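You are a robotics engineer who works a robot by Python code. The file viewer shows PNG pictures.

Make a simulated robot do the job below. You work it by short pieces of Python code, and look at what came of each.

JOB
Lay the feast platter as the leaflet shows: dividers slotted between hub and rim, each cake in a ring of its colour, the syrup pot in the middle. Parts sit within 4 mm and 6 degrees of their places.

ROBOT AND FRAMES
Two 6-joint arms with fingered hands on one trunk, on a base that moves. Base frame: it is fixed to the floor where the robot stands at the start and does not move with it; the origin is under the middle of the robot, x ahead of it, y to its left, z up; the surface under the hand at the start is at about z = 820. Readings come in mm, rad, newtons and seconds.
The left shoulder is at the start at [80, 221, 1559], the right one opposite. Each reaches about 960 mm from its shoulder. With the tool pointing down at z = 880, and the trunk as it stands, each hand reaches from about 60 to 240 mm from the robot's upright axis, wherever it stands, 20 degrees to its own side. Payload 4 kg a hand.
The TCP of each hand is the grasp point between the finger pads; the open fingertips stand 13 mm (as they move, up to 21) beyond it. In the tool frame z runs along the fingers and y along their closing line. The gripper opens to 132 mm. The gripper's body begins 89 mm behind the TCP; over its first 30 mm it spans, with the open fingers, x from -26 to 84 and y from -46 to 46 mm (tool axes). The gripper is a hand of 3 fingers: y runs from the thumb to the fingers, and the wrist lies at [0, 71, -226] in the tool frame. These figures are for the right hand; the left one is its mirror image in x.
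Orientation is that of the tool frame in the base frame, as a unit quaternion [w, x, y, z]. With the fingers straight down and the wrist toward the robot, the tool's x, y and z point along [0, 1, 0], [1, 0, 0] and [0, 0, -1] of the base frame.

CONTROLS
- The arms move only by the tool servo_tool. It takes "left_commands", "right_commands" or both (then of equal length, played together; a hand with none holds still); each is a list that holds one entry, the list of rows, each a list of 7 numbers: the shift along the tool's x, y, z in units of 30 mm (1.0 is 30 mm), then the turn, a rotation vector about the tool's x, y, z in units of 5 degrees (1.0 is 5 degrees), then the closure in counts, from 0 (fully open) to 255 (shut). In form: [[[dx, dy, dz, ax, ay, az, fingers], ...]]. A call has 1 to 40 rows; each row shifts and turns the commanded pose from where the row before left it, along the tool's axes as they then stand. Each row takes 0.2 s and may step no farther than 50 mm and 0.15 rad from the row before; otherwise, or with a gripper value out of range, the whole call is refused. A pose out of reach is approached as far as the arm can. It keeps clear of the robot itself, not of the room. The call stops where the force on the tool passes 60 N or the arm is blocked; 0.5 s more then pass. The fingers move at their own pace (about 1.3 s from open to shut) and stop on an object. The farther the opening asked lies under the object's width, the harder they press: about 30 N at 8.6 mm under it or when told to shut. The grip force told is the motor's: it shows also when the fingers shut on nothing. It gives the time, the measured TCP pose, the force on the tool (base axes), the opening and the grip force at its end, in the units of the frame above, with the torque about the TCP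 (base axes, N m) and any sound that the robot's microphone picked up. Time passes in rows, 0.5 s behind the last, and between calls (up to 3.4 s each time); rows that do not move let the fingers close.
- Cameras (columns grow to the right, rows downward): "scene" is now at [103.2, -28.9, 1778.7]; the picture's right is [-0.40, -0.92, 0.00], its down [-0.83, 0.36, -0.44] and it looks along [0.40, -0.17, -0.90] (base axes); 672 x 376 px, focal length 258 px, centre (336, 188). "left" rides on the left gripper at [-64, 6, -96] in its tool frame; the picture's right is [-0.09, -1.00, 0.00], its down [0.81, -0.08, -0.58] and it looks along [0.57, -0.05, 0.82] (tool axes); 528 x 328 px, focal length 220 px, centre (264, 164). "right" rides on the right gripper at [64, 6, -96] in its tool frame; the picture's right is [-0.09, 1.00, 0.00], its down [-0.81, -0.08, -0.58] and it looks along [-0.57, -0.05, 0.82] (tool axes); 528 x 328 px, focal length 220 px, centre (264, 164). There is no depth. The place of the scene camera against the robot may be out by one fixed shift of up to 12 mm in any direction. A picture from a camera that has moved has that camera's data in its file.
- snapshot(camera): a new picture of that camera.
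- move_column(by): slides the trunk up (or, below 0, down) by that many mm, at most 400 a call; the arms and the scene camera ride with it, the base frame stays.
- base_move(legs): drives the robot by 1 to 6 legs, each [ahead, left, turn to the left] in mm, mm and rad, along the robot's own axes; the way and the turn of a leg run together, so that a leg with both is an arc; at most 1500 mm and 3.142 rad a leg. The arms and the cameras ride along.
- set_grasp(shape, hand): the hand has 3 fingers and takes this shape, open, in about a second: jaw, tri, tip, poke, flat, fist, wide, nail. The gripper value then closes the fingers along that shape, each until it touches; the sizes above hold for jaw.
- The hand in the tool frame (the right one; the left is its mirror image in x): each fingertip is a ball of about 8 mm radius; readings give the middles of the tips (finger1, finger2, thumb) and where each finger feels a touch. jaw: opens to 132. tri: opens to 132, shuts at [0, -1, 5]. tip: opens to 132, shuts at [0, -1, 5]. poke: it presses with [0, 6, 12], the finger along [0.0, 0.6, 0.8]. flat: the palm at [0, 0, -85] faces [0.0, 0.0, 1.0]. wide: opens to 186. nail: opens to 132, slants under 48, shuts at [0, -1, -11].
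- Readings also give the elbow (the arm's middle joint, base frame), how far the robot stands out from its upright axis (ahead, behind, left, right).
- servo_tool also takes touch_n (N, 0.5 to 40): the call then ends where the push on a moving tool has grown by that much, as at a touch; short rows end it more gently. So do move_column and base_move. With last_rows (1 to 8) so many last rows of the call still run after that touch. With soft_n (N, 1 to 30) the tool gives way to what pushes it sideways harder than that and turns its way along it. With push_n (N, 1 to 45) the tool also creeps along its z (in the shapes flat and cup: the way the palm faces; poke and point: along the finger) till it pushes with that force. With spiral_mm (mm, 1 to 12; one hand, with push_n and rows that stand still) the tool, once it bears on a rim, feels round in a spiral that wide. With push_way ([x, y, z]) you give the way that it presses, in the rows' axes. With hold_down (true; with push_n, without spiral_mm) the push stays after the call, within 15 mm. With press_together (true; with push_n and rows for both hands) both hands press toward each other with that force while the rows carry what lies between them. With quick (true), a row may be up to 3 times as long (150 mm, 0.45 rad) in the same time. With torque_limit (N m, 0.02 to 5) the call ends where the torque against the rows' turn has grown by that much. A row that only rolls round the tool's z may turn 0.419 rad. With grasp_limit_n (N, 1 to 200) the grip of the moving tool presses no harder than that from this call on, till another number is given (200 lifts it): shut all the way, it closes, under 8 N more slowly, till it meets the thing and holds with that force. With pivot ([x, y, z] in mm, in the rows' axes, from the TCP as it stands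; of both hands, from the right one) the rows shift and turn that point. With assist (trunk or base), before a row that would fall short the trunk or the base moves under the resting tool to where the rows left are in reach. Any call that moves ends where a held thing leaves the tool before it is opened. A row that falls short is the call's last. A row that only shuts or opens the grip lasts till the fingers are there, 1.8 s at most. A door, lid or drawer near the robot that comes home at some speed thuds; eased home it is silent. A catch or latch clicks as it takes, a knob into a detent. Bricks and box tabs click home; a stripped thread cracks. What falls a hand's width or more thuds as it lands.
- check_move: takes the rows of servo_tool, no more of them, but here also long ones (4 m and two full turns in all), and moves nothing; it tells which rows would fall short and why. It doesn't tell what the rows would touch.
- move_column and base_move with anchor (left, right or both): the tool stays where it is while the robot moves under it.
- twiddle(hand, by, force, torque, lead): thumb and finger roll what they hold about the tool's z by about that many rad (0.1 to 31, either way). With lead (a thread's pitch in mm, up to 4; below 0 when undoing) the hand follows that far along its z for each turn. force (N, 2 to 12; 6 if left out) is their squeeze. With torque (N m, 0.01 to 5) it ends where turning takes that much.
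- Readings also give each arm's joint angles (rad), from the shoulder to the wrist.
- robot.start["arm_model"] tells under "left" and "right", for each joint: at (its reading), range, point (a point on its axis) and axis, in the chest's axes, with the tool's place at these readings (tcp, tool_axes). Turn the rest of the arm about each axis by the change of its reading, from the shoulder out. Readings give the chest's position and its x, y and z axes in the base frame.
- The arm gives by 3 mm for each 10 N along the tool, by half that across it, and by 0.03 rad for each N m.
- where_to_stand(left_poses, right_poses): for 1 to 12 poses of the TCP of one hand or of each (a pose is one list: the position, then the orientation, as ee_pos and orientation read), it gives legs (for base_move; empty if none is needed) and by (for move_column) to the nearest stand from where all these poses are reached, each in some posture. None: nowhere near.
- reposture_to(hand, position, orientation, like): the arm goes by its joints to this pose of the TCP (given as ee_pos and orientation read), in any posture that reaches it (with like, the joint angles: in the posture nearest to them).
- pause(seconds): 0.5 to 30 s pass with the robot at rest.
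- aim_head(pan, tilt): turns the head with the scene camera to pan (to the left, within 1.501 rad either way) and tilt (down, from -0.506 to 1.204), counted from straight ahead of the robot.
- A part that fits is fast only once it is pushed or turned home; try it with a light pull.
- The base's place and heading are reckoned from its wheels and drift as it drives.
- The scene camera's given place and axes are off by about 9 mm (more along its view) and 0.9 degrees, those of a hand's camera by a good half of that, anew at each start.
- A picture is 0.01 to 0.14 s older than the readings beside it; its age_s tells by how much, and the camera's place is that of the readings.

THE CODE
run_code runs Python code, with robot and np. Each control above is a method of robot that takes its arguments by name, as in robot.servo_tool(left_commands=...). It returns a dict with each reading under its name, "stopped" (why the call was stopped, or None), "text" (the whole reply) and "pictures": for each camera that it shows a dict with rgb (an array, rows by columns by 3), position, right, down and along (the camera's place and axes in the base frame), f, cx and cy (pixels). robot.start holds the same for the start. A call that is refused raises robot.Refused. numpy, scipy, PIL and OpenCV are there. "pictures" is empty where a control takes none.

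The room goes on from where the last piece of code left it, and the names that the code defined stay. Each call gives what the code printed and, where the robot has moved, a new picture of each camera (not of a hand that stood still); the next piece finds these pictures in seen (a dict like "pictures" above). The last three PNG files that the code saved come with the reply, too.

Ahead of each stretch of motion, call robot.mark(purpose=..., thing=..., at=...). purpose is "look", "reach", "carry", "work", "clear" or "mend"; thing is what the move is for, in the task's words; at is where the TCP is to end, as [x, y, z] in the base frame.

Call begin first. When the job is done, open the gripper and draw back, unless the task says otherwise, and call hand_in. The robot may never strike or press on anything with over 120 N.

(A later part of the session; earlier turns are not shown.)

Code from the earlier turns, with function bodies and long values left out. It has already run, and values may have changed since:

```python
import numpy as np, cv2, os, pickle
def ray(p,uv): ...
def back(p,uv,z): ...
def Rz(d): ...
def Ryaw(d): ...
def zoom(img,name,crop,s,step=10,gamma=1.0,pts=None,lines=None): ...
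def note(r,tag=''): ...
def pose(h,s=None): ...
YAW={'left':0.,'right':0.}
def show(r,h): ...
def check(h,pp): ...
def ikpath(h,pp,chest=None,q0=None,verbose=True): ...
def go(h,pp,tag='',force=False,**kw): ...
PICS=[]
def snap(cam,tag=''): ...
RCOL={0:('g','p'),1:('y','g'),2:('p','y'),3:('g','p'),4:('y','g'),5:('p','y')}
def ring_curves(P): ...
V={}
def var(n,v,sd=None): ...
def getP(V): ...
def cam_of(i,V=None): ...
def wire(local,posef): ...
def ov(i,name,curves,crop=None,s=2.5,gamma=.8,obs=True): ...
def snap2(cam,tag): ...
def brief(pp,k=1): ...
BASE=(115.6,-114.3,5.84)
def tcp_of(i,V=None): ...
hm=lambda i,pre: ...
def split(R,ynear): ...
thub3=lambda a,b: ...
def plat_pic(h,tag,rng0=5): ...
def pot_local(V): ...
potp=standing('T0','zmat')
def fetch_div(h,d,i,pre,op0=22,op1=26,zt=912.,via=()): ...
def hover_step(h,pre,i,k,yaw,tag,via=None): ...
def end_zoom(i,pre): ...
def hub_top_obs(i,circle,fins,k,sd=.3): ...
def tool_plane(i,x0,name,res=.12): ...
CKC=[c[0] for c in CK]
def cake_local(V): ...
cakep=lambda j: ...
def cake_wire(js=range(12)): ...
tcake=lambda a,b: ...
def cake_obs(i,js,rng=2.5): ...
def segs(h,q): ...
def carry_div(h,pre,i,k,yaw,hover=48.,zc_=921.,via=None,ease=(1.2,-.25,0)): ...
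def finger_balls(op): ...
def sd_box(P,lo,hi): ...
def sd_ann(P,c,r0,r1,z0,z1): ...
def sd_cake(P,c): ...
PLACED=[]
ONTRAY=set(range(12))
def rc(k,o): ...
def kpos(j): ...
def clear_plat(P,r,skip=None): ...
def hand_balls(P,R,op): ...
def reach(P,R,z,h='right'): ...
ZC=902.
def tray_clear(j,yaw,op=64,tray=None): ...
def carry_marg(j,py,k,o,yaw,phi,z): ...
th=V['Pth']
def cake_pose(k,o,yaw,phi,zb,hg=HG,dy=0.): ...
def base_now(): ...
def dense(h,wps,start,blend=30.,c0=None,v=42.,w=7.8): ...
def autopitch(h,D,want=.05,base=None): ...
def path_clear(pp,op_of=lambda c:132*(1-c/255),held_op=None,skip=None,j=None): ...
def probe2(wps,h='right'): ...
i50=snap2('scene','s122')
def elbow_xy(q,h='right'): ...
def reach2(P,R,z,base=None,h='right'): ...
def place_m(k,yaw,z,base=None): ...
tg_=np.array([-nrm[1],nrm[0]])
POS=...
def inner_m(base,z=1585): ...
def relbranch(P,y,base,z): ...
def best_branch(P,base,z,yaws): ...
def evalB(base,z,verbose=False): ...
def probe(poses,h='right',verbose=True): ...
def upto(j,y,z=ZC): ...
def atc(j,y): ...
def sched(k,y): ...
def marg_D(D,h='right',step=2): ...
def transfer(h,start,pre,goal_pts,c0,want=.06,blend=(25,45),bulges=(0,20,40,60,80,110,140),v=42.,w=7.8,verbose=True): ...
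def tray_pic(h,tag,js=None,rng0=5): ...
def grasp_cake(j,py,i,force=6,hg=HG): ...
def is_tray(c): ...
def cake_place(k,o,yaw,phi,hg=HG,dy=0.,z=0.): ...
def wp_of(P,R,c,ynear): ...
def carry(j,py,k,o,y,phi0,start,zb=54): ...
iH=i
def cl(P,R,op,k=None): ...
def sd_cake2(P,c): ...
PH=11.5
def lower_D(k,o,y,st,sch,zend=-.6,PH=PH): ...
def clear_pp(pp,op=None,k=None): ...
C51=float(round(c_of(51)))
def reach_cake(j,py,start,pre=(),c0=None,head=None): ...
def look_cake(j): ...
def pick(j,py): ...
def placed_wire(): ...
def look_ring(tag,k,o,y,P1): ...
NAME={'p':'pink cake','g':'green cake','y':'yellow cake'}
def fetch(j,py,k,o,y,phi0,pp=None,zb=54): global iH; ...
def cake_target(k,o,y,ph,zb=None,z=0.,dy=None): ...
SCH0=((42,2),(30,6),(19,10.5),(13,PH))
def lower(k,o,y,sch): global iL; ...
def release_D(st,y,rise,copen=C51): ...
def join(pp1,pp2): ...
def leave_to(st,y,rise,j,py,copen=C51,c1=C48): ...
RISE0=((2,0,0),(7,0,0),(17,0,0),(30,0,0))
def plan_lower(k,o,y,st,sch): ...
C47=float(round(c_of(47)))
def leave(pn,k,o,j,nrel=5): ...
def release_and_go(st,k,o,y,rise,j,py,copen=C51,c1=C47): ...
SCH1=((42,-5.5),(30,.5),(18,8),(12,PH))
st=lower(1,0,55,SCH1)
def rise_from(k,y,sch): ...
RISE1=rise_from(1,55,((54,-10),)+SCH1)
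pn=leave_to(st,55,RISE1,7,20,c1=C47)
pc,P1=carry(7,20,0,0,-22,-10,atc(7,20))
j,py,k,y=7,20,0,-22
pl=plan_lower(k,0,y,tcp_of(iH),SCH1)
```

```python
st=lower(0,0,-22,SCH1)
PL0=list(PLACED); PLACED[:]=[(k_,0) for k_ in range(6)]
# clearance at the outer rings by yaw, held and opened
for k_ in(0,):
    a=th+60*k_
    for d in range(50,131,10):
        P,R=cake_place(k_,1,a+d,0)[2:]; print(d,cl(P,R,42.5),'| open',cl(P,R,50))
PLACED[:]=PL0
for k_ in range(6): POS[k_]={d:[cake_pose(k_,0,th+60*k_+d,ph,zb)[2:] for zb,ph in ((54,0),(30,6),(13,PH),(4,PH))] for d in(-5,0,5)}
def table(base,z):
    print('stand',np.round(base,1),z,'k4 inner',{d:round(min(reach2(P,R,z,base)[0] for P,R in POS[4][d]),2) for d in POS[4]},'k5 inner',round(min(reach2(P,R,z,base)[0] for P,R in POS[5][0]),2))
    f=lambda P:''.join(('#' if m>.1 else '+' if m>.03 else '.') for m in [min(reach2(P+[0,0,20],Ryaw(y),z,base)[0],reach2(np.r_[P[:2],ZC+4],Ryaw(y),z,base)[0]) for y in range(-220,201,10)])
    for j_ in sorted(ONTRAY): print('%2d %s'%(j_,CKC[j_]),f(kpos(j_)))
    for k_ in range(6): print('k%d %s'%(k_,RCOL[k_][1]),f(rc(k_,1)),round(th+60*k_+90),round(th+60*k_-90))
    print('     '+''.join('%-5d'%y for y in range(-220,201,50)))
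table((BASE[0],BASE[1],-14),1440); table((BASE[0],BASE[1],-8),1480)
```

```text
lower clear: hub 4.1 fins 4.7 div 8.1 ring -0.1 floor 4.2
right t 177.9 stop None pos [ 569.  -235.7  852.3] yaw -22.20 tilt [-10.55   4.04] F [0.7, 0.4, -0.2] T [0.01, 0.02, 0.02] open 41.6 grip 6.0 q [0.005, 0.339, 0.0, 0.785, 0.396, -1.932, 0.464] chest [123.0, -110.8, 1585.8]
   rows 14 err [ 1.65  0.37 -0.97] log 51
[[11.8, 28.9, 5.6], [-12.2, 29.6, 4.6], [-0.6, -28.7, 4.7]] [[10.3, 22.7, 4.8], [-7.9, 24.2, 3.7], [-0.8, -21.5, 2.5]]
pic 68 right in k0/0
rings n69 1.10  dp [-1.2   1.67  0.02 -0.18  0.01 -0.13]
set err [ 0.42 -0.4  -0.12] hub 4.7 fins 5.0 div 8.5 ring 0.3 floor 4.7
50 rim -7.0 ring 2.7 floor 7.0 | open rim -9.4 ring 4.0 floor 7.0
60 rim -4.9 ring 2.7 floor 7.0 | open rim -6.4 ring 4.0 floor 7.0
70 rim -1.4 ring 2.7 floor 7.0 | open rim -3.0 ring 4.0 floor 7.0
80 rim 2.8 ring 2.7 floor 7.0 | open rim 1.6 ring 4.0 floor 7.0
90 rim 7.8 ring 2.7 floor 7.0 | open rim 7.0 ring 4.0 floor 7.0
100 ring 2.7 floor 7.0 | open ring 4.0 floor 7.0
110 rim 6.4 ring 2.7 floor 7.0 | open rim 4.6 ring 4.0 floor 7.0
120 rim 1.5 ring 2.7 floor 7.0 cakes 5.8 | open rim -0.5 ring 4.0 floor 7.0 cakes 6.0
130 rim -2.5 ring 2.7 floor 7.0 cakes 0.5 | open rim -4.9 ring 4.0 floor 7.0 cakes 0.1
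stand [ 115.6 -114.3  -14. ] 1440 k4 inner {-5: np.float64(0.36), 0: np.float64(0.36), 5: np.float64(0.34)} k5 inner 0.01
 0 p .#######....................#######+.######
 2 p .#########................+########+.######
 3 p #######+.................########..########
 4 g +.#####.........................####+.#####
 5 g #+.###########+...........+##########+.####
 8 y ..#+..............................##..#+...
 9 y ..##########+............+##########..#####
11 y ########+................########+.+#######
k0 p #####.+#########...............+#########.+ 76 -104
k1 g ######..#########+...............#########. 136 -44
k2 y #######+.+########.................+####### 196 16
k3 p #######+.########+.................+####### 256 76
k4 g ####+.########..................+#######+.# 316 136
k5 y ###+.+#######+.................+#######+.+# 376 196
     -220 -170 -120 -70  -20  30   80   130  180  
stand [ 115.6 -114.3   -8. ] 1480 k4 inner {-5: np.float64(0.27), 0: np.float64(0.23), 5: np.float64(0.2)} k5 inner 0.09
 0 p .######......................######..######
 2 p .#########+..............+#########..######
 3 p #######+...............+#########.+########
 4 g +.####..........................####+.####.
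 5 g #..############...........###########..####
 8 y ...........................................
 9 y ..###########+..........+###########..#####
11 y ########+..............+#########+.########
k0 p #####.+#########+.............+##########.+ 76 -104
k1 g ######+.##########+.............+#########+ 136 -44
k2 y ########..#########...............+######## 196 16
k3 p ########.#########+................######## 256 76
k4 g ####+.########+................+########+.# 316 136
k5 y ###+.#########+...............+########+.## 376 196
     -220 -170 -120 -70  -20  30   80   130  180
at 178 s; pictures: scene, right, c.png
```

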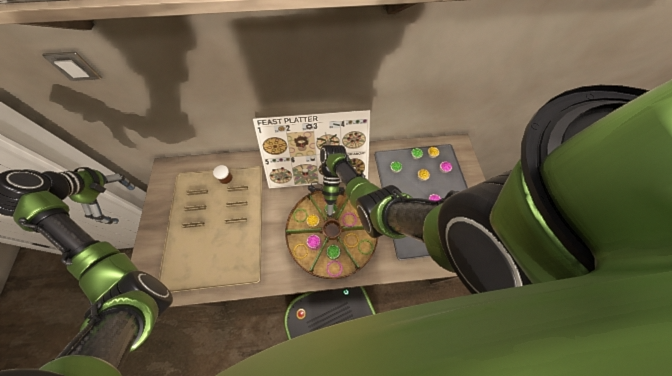

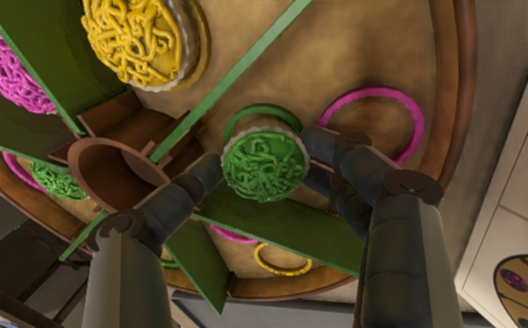

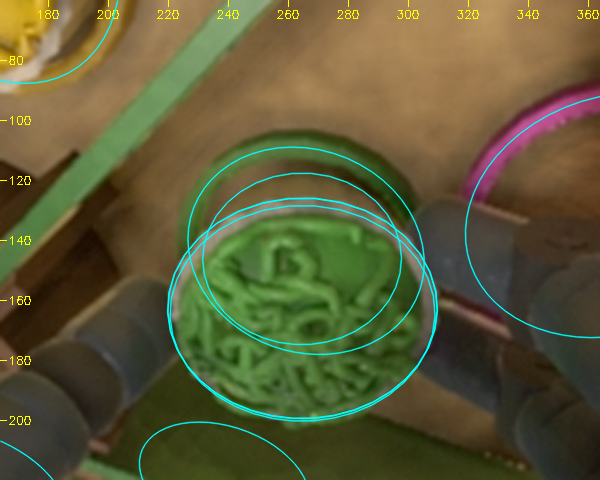

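```python
print(robot.start.get('stands out'), robot.start.get('robot x, y, heading'))
for i_,p in enumerate(PICS):
    if p['cam']=='scene': print(i_,p['tag'],p['position'].round(),np.round(p['along'],2),p.get('ep'))
print('basket from 54',[back(cam_of(54),np.array([[470,186.],[500,150]]),z).round() for z in(0,150,300)])
print('basket from 51',[back(cam_of(51),np.array([[440,183.],[455,160]]),z).round() for z in(0,150,300)])
q=cam_of(i50); print('base top',[back(q,np.array([[283,338.],[290,301],[320,290],[362,284],[378,312]]),z).round() for z in(250,350)])
sc=[i_ for i_,p in enumerate(PICS) if p['cam']=='scene']
zoom(PICS[sc[0]]['rgb'],'a.png',(0,0,672,376),1.8,step=20,gamma=.7)
zoom(PICS[sc[1]]['rgb'],'b.png',(0,0,672,376),1.8,step=20,gamma=.7)
```

```text
[726.0, 290.0, 292.0, 293.0] [0.2, -3.1, 0.005]
0 start [ 103.  -29. 1779.] [ 0.4  -0.17 -0.9 ] 0
4 leaflet [ 103.  -29. 1779.] [ 0.4  -0.17 -0.9 ] 0
6 left over hub [ 101.  -29. 1779.] [ 0.4  -0.17 -0.9 ] 0
8 floor [ 101.  -29. 1779.] [ 0.4  -0.17 -0.9 ] 0
11 before drive [ 100.  -31. 1779.] [ 0.4  -0.17 -0.9 ] 0
14 after drive [ 219. -131. 1779.] [ 0.42 -0.13 -0.9 ] 1
17 lowered [ 220. -132. 1661.] [ 0.42 -0.13 -0.9 ] 1
21 hub placed [ 220. -130. 1661.] [ 0.42 -0.13 -0.9 ] 1
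26 1 divider [ 221. -130. 1661.] [ 0.42 -0.13 -0.9 ] 1
30 2 dividers [ 222. -130. 1661.] [ 0.41 -0.13 -0.9 ] 1
32 D6 hover [ 220. -132. 1661.] [ 0.42 -0.13 -0.9 ] 1
37 3 dividers [ 221. -130. 1661.] [ 0.42 -0.13 -0.9 ] 1
43 4 dividers [ 222. -127. 1661.] [ 0.42 -0.13 -0.9 ] 1
47 5 dividers [ 223. -127. 1661.] [ 0.41 -0.13 -0.9 ] 1
50 s122 [ 220. -129. 1661.] [ 0.42 -0.13 -0.9 ] 1
basket from 54 [array([[-481.,  942.,    0.],
       [-587.,  716.,    0.]]), array([[-352.,  762.,  150.],
       [-443.,  570.,  150.]]), array([[-223.,  582.,  300.],
       [-298.,  424.,  300.]])]
basket from 51 [array([[-590., 1093.,    0.],
       [-668.,  901.,    0.]]), array([[-449.,  890.,  150.],
       [-517.,  724.,  150.]]), array([[-307.,  687.,  300.],
       [-365.,  547.,  300.]])]
base top [array([[ 178.,  127.,  250.],
       [ 325.,   58.,  250.],
       [ 329., -100.,  250.],
       [ 290., -315.,  250.],
       [ 143., -345.,  250.]]), array([[ 181.,  109.,  350.],
       [ 318.,   44.,  350.],
       [ 321., -102.,  350.],
       [ 285., -302.,  350.],
       [ 148., -330.,  350.]])]
at 178 s; pictures: a.png, b.png
```

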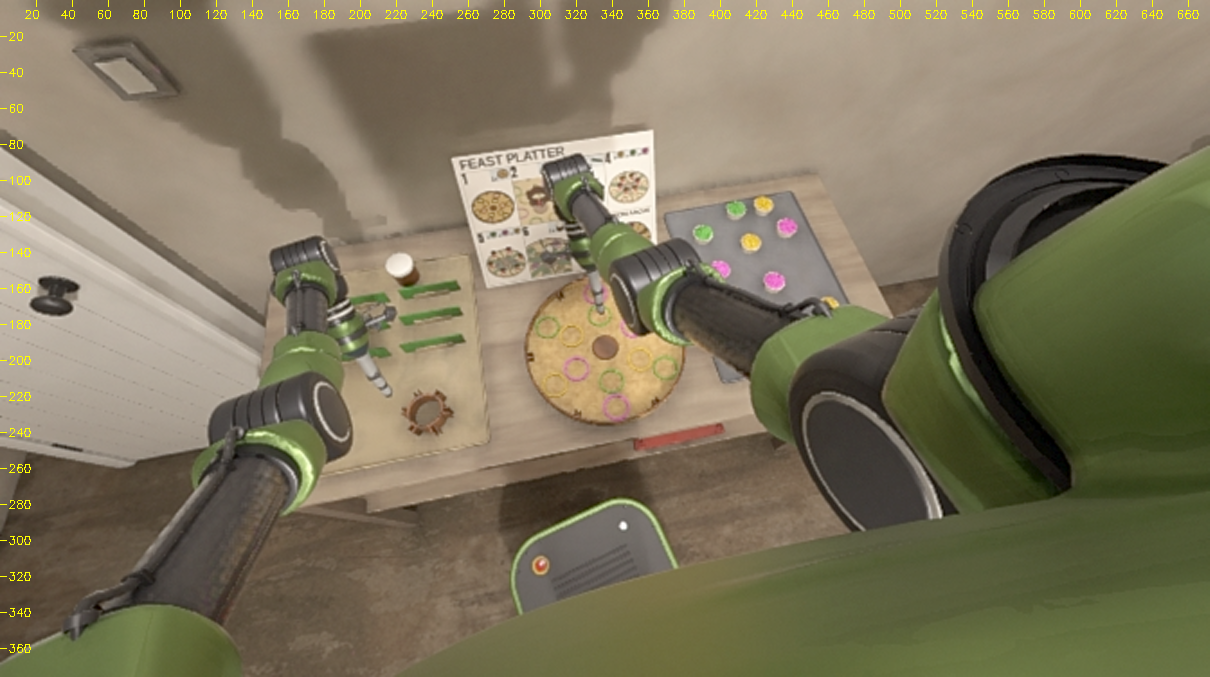

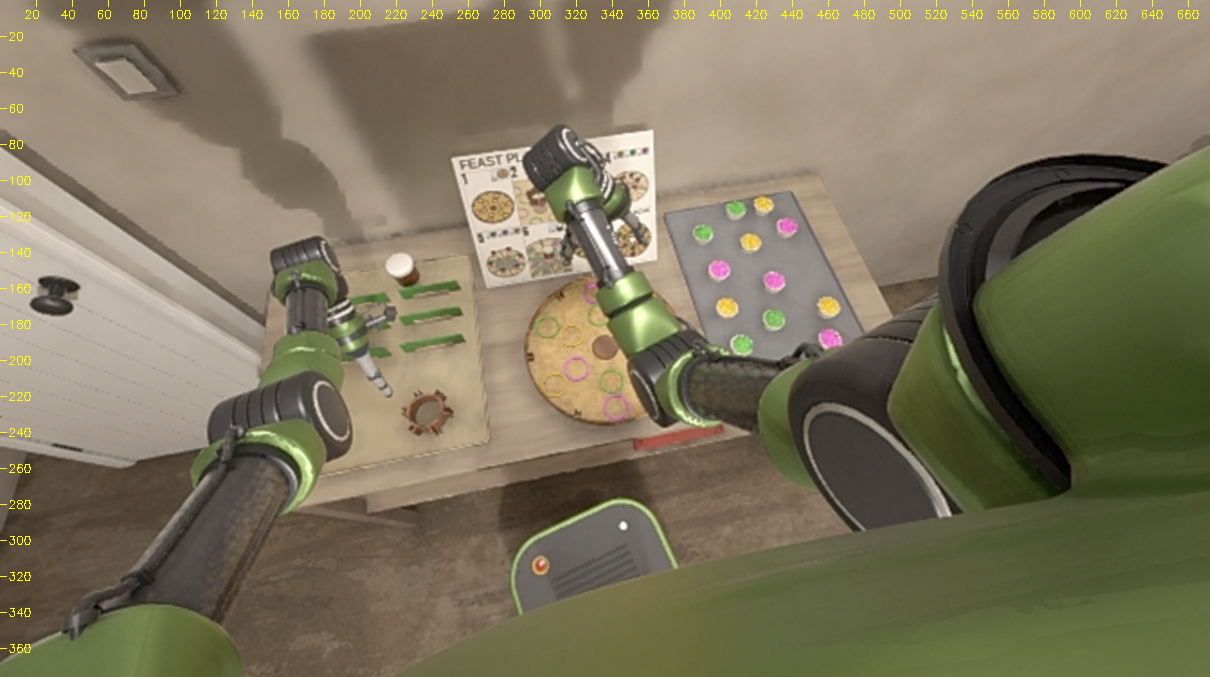

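```python
b_=np.array(BASE[:2])-45*tg_
table((*b_,-14),1450)
print([(a,round(tray_clear(2,a),1)) for a in range(-130,-79,10)])
RISE_=rise_from(0,-22,((54,-6),(42,-3),(30,2),(18,8.5),(12,PH)))
for P,R in release_D(st,-22,RISE_): print(cl(P,R,51,(0,0)),round(reach2(P,R,base_now()[3],base_now()[:3])[0],3))
pn=leave_to(st,-22,RISE_,2,-100,c1=C47); brief(pn); print(path_clear(pn,j=2)); print(check('right',pn)[:300])
pc,P1=carry(2,-100,5,0,-76,0,atc(2,-100)); brief(pc)
probe([x[:2] for x in pn[1]]+[atc(2,-100)]+[x[:2] for x in pc[1]]+[cake_pose(5,0,-76,ph,zb)[2:] for zb,ph in SCH0+((4,PH),)])
```

```text
stand [ 107.  -158.5  -14. ] 1450 k4 inner {-5: np.float64(0.31), 0: np.float64(0.41), 5: np.float64(0.43)} k5 inner 0.11
 0 p .+########.................#########.+#####
 2 p ..########+................#########..#####
 3 p #######+.................+#######+.+#######
 4 g #..#####.......................######..####
 5 g ##.+##########++..........+###########.+###
 8 y +.###+...........................###+.###+.
 9 y +.+#########+.............+#########+.+####
11 y ########+................+########..#######
k0 p #####..#########+..............+#########.. 76 -104
k1 g #######.+#########+.............+########## 136 -44
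k2 y ########..#########................######## 196 16
k3 p ########..########.................+####### 256 76
k4 g #####..########+.................########.. 316 136
k5 y ####..########+................+########..# 376 196
     -220 -170 -120 -70  -20  30   80   130  180  
[(-130, np.float64(52.2)), (-120, np.float64(53.4)), (-110, np.float64(56.8)), (-100, np.float64(62.1)), (-90, np.float64(68.9)), (-80, np.float64(71.9))]
hub 2.3 fins 3.5 div 7.0 ring 1.3 floor 5.9 thumb/cake 2.2 fing/cake 4.0 0.082
hub 4.1 fins 4.9 div 8.4 ring 7.1 thumb/cake 7.2 fing/cake 3.0 0.056
hub 3.9 fins 4.9 div 8.3 fing/cake 4.8 0.041
hub 4.9 fins 6.1 0.046
 0.06
 0.059
transfer margin 0.05 bulge 0 fy 0.50 tilt 6
[(568, -236, 854, -22, 11), (568, -236, 856, -22, 11), (568, -236, 862, -22, 11), (567, -236, 868, -22, 8), (564, -235, 880, -22, 2), (563, -234, 892, -22, 3), (562, -234, 904, -22, 6), (558, -254, 903, -26, 6), (550, -295, 903, -34, 6), (542, -335, 903, -41, 6), (533, -376, 902, -49, 6), (525, -416, 902, -56, 5), (517, -457, 901, -64, 5), (509, -497, 901, -72, 4), (501, -538, 901, -79, 3), (492, -578, 900, -87, 2), (484, -618, 900, -94, 1), (478, -648, 890, -100, 0), (478, -650, 874, -100, 0)]
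hub 1.8 fins 3.2 div 6.7 ring -0.3 floor 4.3
every row is in reach
right fingertips at the last pose, as now bent (base frame): [[486.0, -680.0, 864.0], [462.0, -676.0, 864.0], [484.0, -621.0, 866.0]]
transfer margin 0.08 bulge 0 fy 0.50 tilt 0
[(478, -650, 862, -100, 0), (478, -648, 889, -100, 0), (481, -612, 906, -98, 0), (485, -571, 906, -95, 0), (488, -530, 905, -92, 0), (492, -488, 905, -89, 0), (495, -447, 905, -86, 0), (499, -405, 905, -84, 0), (502, -364, 905, -81, 0), (505, -328, 905, -78, 0), (507, -305, 905, -77, 0), (508, -293, 905, -76, 0)]
every row is in reach
at 178 s; pictures: scene
```

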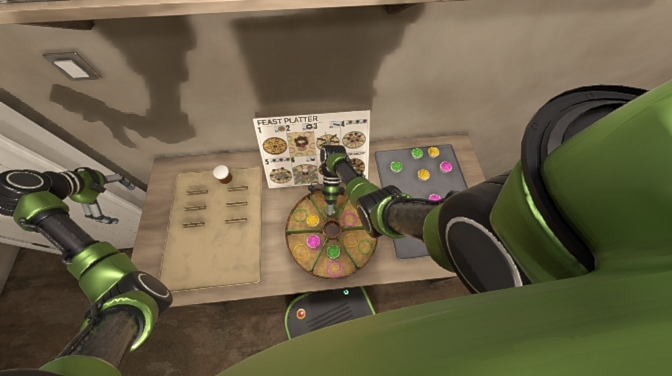

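```python
release_and_go(st,0,0,-22,RISE_,2,-100)
j,py,k,y=2,-100,5,-76
fetch(j,py,k,0,y,0)
pl=plan_lower(k,0,y,tcp_of(iH),SCH0); print(clear_pp(pl,42.5)); print(check('right',pl)[:300])
```

```text
transfer margin 0.05 bulge 0 fy 0.50 tilt 6
leave clear: hub 1.8 fins 3.2 div 6.7 ring -0.3 floor 4.3
right t 178.9 stop None pos [ 568.7 -235.7  852.1] yaw -22.20 tilt [-10.55   4.04] F [0.2, -0.5, 1.4] T [0.01, -0.01, -0.05] open 44.9 grip 0.1 q [0.005, 0.339, 0.0, 0.785, 0.396, -1.932, 0.464] chest [122.8, -110.8, 1585.8]
   rows 1 err [ 0.94  0.77 -1.75] log 52
right t 183.1 stop None pos [ 478.2 -650.4  870.2] yaw -99.63 tilt [-0.21  0.25] F [-0.1, 0.3, 0.8] T [-0.03, 0.0, 0.01] open 62.8 grip 0.2 q [1.121, 0.328, 0.0, 0.913, 0.45, -1.787, 0.693] chest [121.5, -110.7, 1585.1]
   rows 18 err [ 0.24 -0.84 -3.44] log 53
pic 69 right over cake 2
K2 n15 0.55 | K3 n26 0.31 | K11 n4 0.20  dp [ 0.93  0.41  1.73  0.05 -0.04  0.01]
cake 2 moved [0.03 0.  ] hand-cake [ 1.71 -1.46 43.4 ] n 15
right t 186.1 stop None pos [ 477.2 -648.7  847.6] yaw -100.21 tilt [0.25 0.21] F [-0.5, 0.5, 0.1] T [-0.03, -0.02, -0.02] open 42.3 grip 6.2 q [1.122, 0.358, 0.0, 0.792, 0.45, -1.696, 0.654] chest [121.6, -111.1, 1585.1]
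   rows 4 err [-0.96 -0.13 -0.04] log 54
[[12.6, 29.1, 4.8], [-11.3, 28.7, 5.2], [0.5, -29.5, 2.9]] [[9.6, 22.8, 3.7], [-9.5, 23.7, 4.0], [-0.4, -22.0, 1.6]]
pic 70 right holding cake 2
K3 n16 0.16  dp [-0.22  0.65  0.3   0.01  0.02 -0.04]
grip z 19.61403247495042 [-0.44  0.22 -0.77]
transfer margin 0.08 bulge 0 fy 0.50 tilt 0
right t 189.4 stop None pos [ 507.9 -292.   903.2] yaw -75.99 tilt [-0.21 -0.14] F [-0.6, -0.7, -0.6] T [-0.01, 0.01, -0.02] open 42.3 grip 6.4 q [0.223, -0.178, 0.0, 1.625, 0.648, -1.707, 1.21] chest [121.5, -110.4, 1584.7]
   rows 12 err [-0.07  0.81 -1.3 ] log 55
[[12.6, 29.1, 4.8], [-11.3, 28.7, 5.2], [0.5, -29.5, 2.9]] [[10.2, 23.4, 4.4], [-7.8, 24.0, 4.3], [-1.3, -21.5, 1.6]]
pic 71 right cake 2 over k5/0
rings n78 0.31  dp [-0.46 -0.14 -0.47  0.16 -0.04  0.11]
hover err [ 0.24  0.56 -0.59] (np.float64(-75.95706823825957), array([-0.,  0., -0.]))
hub 3.7 fins 7.4 div 11.0 ring 0.8 floor 4.3
every row is in reach
right fingertips at the last pose, as now bent (base frame): [[527.0, -319.0, 842.0], [504.0, -325.0, 842.0], [502.0, -267.0, 855.0]]
at 189 s; pictures: scene, right, a2.png, b.png
```

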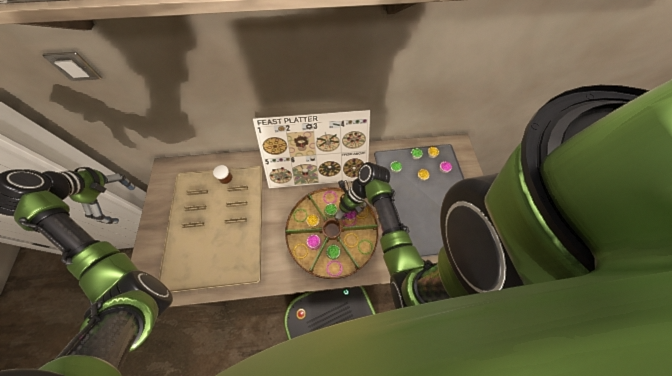

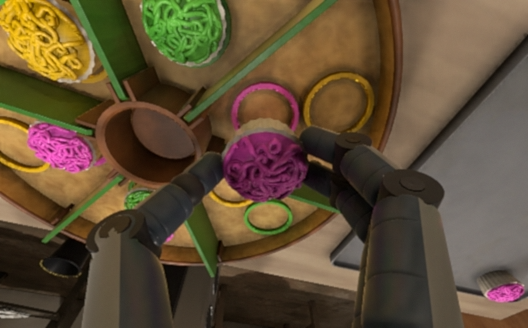

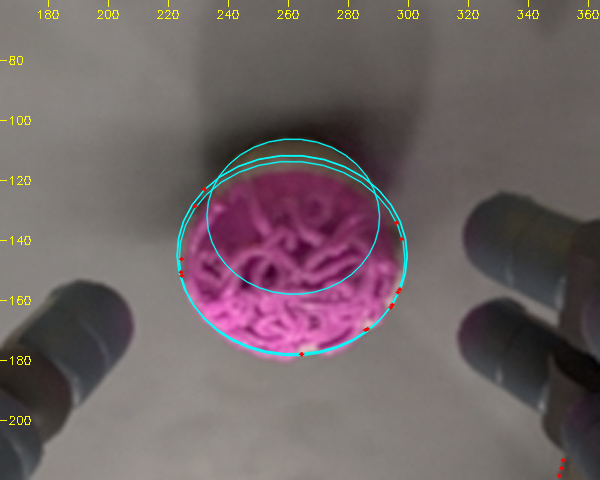

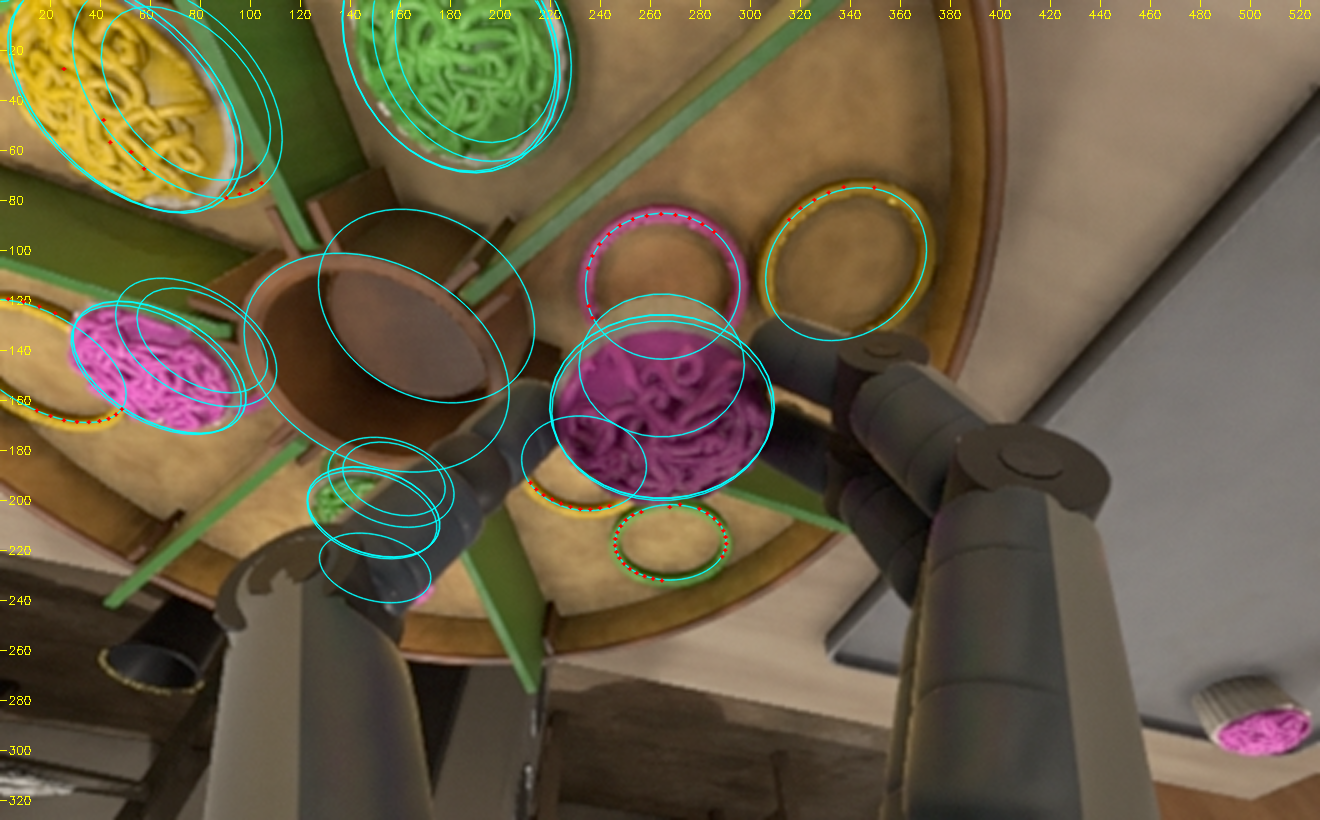

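```python
print('bin',[back(cam_of(iH),np.array([[60,268.],[70,245]]),z).round() for z in(0,150,300)])
st=lower(5,0,-76,SCH0)
def release_up(st,k,o,y,rise,copen=C51,c1=C47):
    pn=leave_to(st,y,rise,None,None,copen,c1); print('leave clear:',path_clear(pn)); t=check('right',pn); assert 'would fall short' not in t,t
    robot.mark(purpose='clear',thing=NAME[RCOL[k][o]],at=pn[1][-1][0].round().tolist())
    r=go('right',pn,'release k%d/%d'%(k,o)); PLACED.append((k,o)); assert r['stopped'] is None
release_up(st,5,0,-76,RISE0+((45,-3,-1),(58,-7,-2),(66,-10,-3)))
iA=plat_pic('right','after k5 inner')
ov(iA,'b.png',ring_curves(getP(V))+placed_wire(),s=2.5,obs=False)
table((*b_,-14),1585)
```

```text
bin [array([[-1416.,  1132.,     0.],
       [-1068.,   939.,     0.]]), array([[-1118.,   921.,   150.],
       [ -822.,   757.,   150.]]), array([[-820.,  709.,  300.],
       [-576.,  574.,  300.]])]
lower clear: hub 3.7 fins 7.4 div 11.0 ring 0.8 floor 4.3
right t 192.3 stop None pos [ 508.8 -295.6  852.2] yaw -76.04 tilt [-2.72 10.92] F [0.2, 0.4, -0.5] T [-0.02, -0.02, 0.01] open 40.7 grip 6.4 q [0.363, -0.065, 0.0, 1.302, 0.764, -1.723, 0.99] chest [121.8, -110.5, 1584.7]
   rows 12 err [-0.    0.56 -1.25] log 56
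[[11.9, 28.4, 5.2], [-12.0, 27.7, 5.4], [-0.1, -30.3, 3.4]] [[9.7, 23.0, 3.6], [-8.1, 23.0, 3.9], [-1.1, -23.5, 3.0]]
pic 72 right in k5/0
rings n38 0.32  dp [ 0.21  0.11 -0.16 -0.05  0.09 -0.  ]
set err [ 0.15 -0.15 -1.3 ] hub 3.7 fins 7.2 ring 0.2 floor 3.8
leave clear: hub 0.7 fins 5.6 div 9.2 ring -1.0 floor 3.3
right t 194.8 stop None pos [ 507.9 -292.2  918.2] yaw -76.11 tilt [-0.07  1.49] F [0.6, -0.2, 0.8] T [-0.05, 0.0, 0.02] open 51.4 grip 0.0 q [0.25, -0.183, 0.0, 1.667, 0.675, -1.756, 1.213] chest [121.2, -110.1, 1584.7]
   rows 8 err [-0.33  1.2  -0.65] log 57
pic 73 right after k5 inner
rings n98 0.46  dp [-1.39  0.85 -0.09  0.13  0.08  0.04]
stand [ 107.  -158.5  -14. ] 1585 k4 inner {-5: np.float64(0.29), 0: np.float64(0.38), 5: np.float64(0.48)} k5 inner 0.41
 0 p ...........................................
 3 p ###########+.........+############.########
 4 g ...........................................
 5 g ##.###..............................##.###.
 8 y ...........................................
 9 y #.######.......................+#####.#####
11 y ############++......++############..#######
k0 p #####+.#######....................#######+. 76 -104
k1 g .######.######.......................###### 136 -44
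k2 y ########..#############+......+############ 196 16
k3 p ########.+###########+..........+########## 256 76
k4 g #####+.###########+..........+###########+. 316 136
k5 y ####+.############+........+############+.# 376 196
     -220 -170 -120 -70  -20  30   80   130  180
at 195 s; pictures: scene, right, c.png, b.png
```

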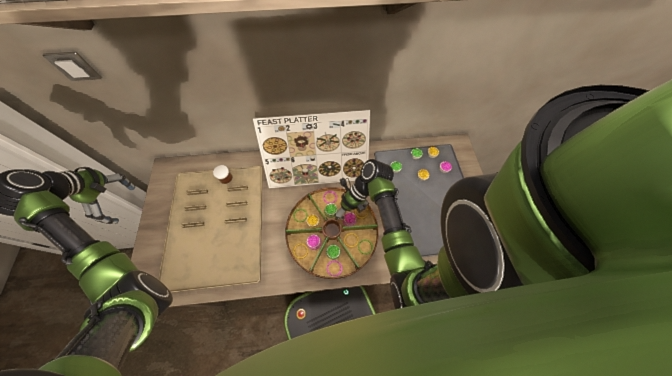

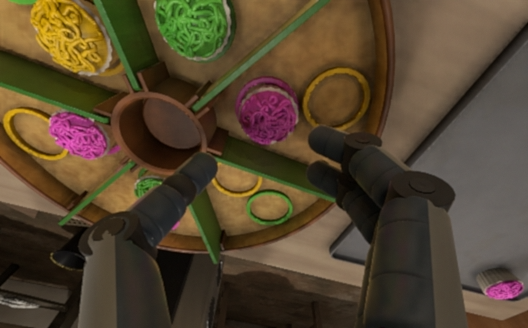

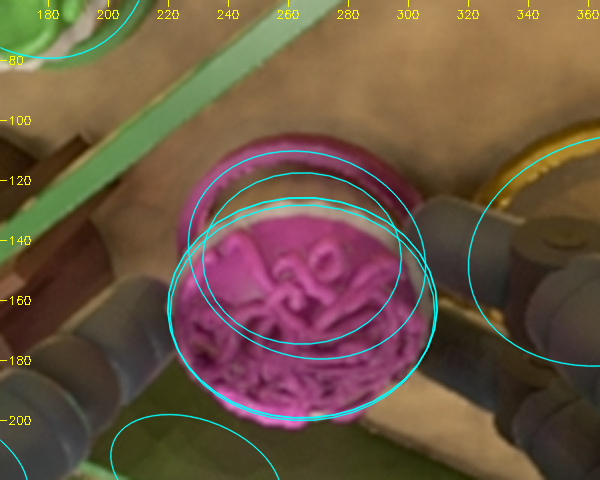

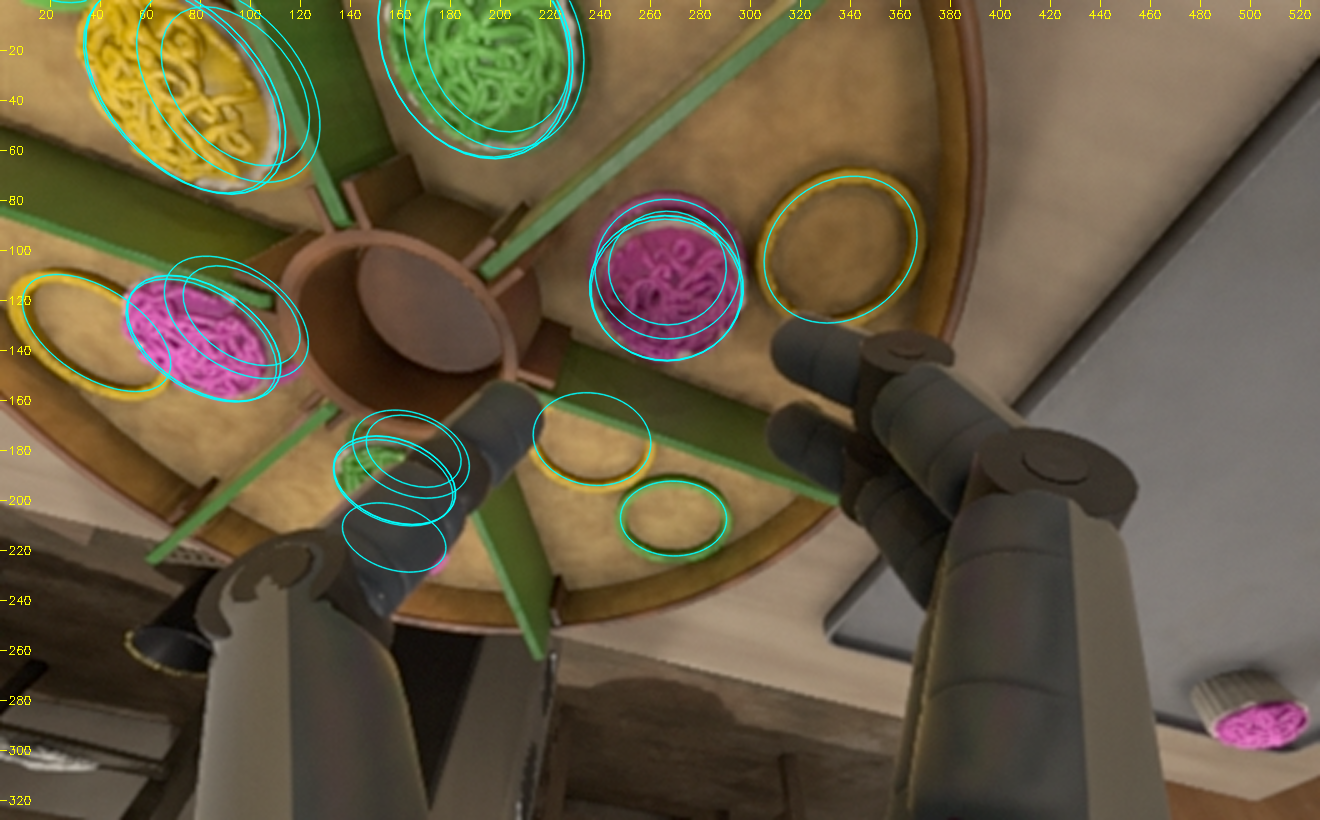

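```python
i74=snap2('scene','before turn'); q=cam_of(i74)
zoom(PICS[i74]['rgb'],'a.png',(0,0,560,200),2.4,step=20,gamma=.7)
far=back(cam_of(i50),np.array([[131,137.],[230,130],[400,119],[484,114]]),820); print('far edge',far.round())
tw=far[-1]-far[0]; tw/=np.linalg.norm(tw); nw=np.array([-tw[1],tw[0],0]); print(nw)
def onwall(q,uv,off=0):
    d=ray(q,np.array(uv,float)); t=((far[0]-q['position'])@nw+off)/(d@nw); return q['position']+d*t[:,None]
for off in(20,-100,-200): print(off,onwall(q,[[10,20],[150,13],[300,7],[420,2],[90,28],[398,11]],off).round().tolist())
print('leaflet top',[back(cam_of(i50),np.array([[240,87.],[376,78]]),z).round().tolist() for z in(1000,1040,1080)])
def base_after(b,leg):
    a,l,t=leg; M=np.array([[np.sin(t),-(1-np.cos(t))],[1-np.cos(t),np.sin(t)]])/t
    return (*(np.array(b[:2])+Rz(b[2])[:2,:2]@M@[a,l]),b[2]+np.degrees(t))
leg=[-5,-45,-.346]; b0=(115.5,-114.2,5.84); b1=base_after(b0,leg); print(b1)
mv=lambda X:np.r_[b1[:2],0]+Rz(b1[2]-b0[2])@(np.array(X)-np.r_[b0[:2],0])
P,R=pose('left')
for nm,l in(('tcp',[0,0,0]),('thumb',[0,-70,-40]),('cam',[-100,6,-100]),('wrist',[0,71,-226])):
    X=mv(P+R@l); print(nm,X.round(),'to wall',((far[0]-X)@nw).round())
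print('right',mv(pose('right')[0]).round())
```

```text
pic 74 scene before turn
far edge [[1056.  440.  820.]
 [ 974.   63.  820.]
 [ 820. -619.  820.]
 [ 738. -970.  820.]]
[ 0.98 -0.22  0.  ]
20 [[1073.0, 424.0, 1407.0], [1000.0, 98.0, 1409.0], [918.0, -267.0, 1408.0], [848.0, -574.0, 1408.0], [1037.0, 263.0, 1379.0], [860.0, -521.0, 1387.0]]
-100 [[929.0, 330.0, 1475.0], [868.0, 59.0, 1476.0], [800.0, -244.0, 1476.0], [742.0, -500.0, 1475.0], [899.0, 196.0, 1452.0], [752.0, -456.0, 1458.0]]
-200 [[809.0, 251.0, 1531.0], [758.0, 26.0, 1533.0], [701.0, -226.0, 1532.0], [653.0, -438.0, 1532.0], [784.0, 140.0, 1512.0], [662.0, -401.0, 1518.0]]
leaflet top [[[989.0, -39.0, 1000.0], [890.0, -509.0, 1000.0]], [[943.0, -44.0, 1040.0], [849.0, -487.0, 1040.0]], [[897.0, -50.0, 1080.0], [809.0, -464.0, 1080.0]]]
(np.float64(107.35779715007888), np.float64(-158.50953043652754), np.float64(-13.98433971152648))
tcp [ 815.  110. 1090.] to wall 163.0
thumb [ 860.   57. 1130.] to wall 107.0
cam [ 887.  179. 1190.] to wall 107.0
wrist [ 769.  165. 1316.] to wall 220.0
right [ 416. -459.  918.]
at 195 s; pictures: a.png
```

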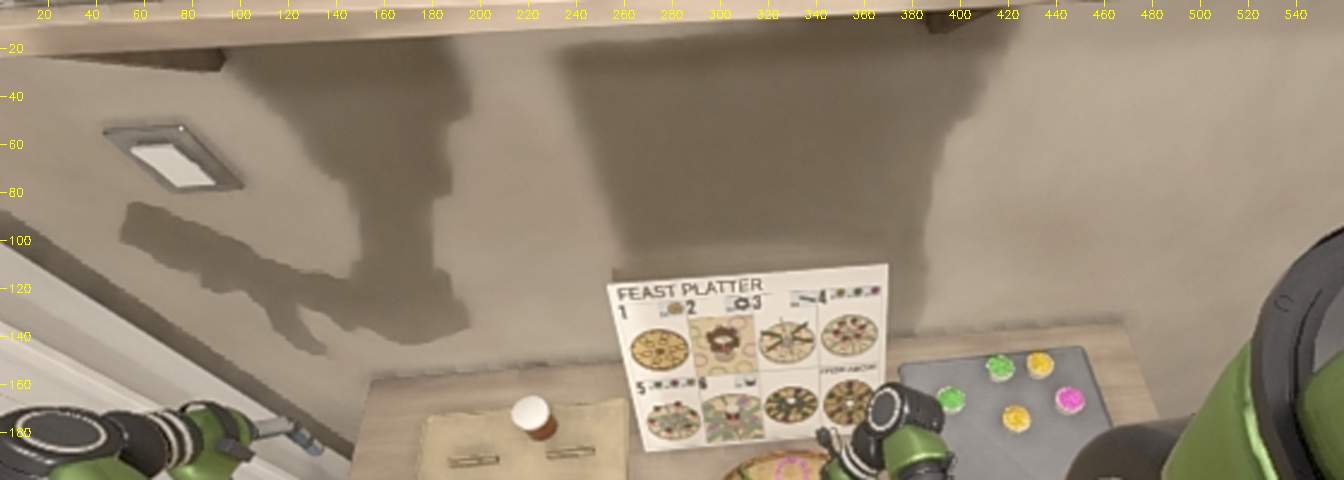

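```python
robot.mark(purpose='reach',thing='yellow cake',at=(kpos(11)+[0,0,20]).round().tolist())
r=robot.base_move(legs=[leg]); note(r,'square base'); print(r['stopped'],r['robot x, y, heading'],r['chest position'],r['left_ee_pos']); show(r,'right')
BASE=(r['robot x, y, heading'][0],r['robot x, y, heading'][1],np.degrees(r['robot x, y, heading'][2]))
YAW['right']=split(pose('right')[1],-96)[0]; YAW['left']=split(pose('left')[1],130)[0]
CUR=2
def snap2(cam,tag):
    p=snap(cam,tag); p['ep']=CUR; return len(PICS)-1
for n_,s_ in((0,6),(1,6),(2,.8)): var('e2_%d'%n_,0,s_)
i75=snap2('right','after turn'); i76=snap2('scene','after turn'); i77=snap2('left','after turn')
W_=ring_curves(getP(V))+placed_wire()+cake_wire(sorted(ONTRAY))
ov(i75,'a.png',W_,s=2.2,obs=False); ov(i76,'b.png',W_,crop=(120,90,480,330),s=3.5,obs=False); ov(i77,'c.png',W_+wire(pot_local,potp),s=2.2,obs=False)
```

```text
None [107.1, -155.2, -0.245] [112.1, -156.8, 1584.9] [814.6, 111.8, 1090.2]
right t 196.8 stop None pos [ 415.  -457.5  919.1] yaw -95.84 tilt [0.31 1.59] F [0.0, 0.4, -1.1] T [-0.04, -0.01, -0.01] open 51.4 grip 0.0 q [0.25, -0.183, 0.0, 1.669, 0.675, -1.758, 1.213] chest [112.1, -156.8, 1584.9]
pic 75 right after turn
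pic 76 scene after turn
pic 77 left after turn
at 197 s; pictures: scene, right, left, a.png, b.png, c.png
```

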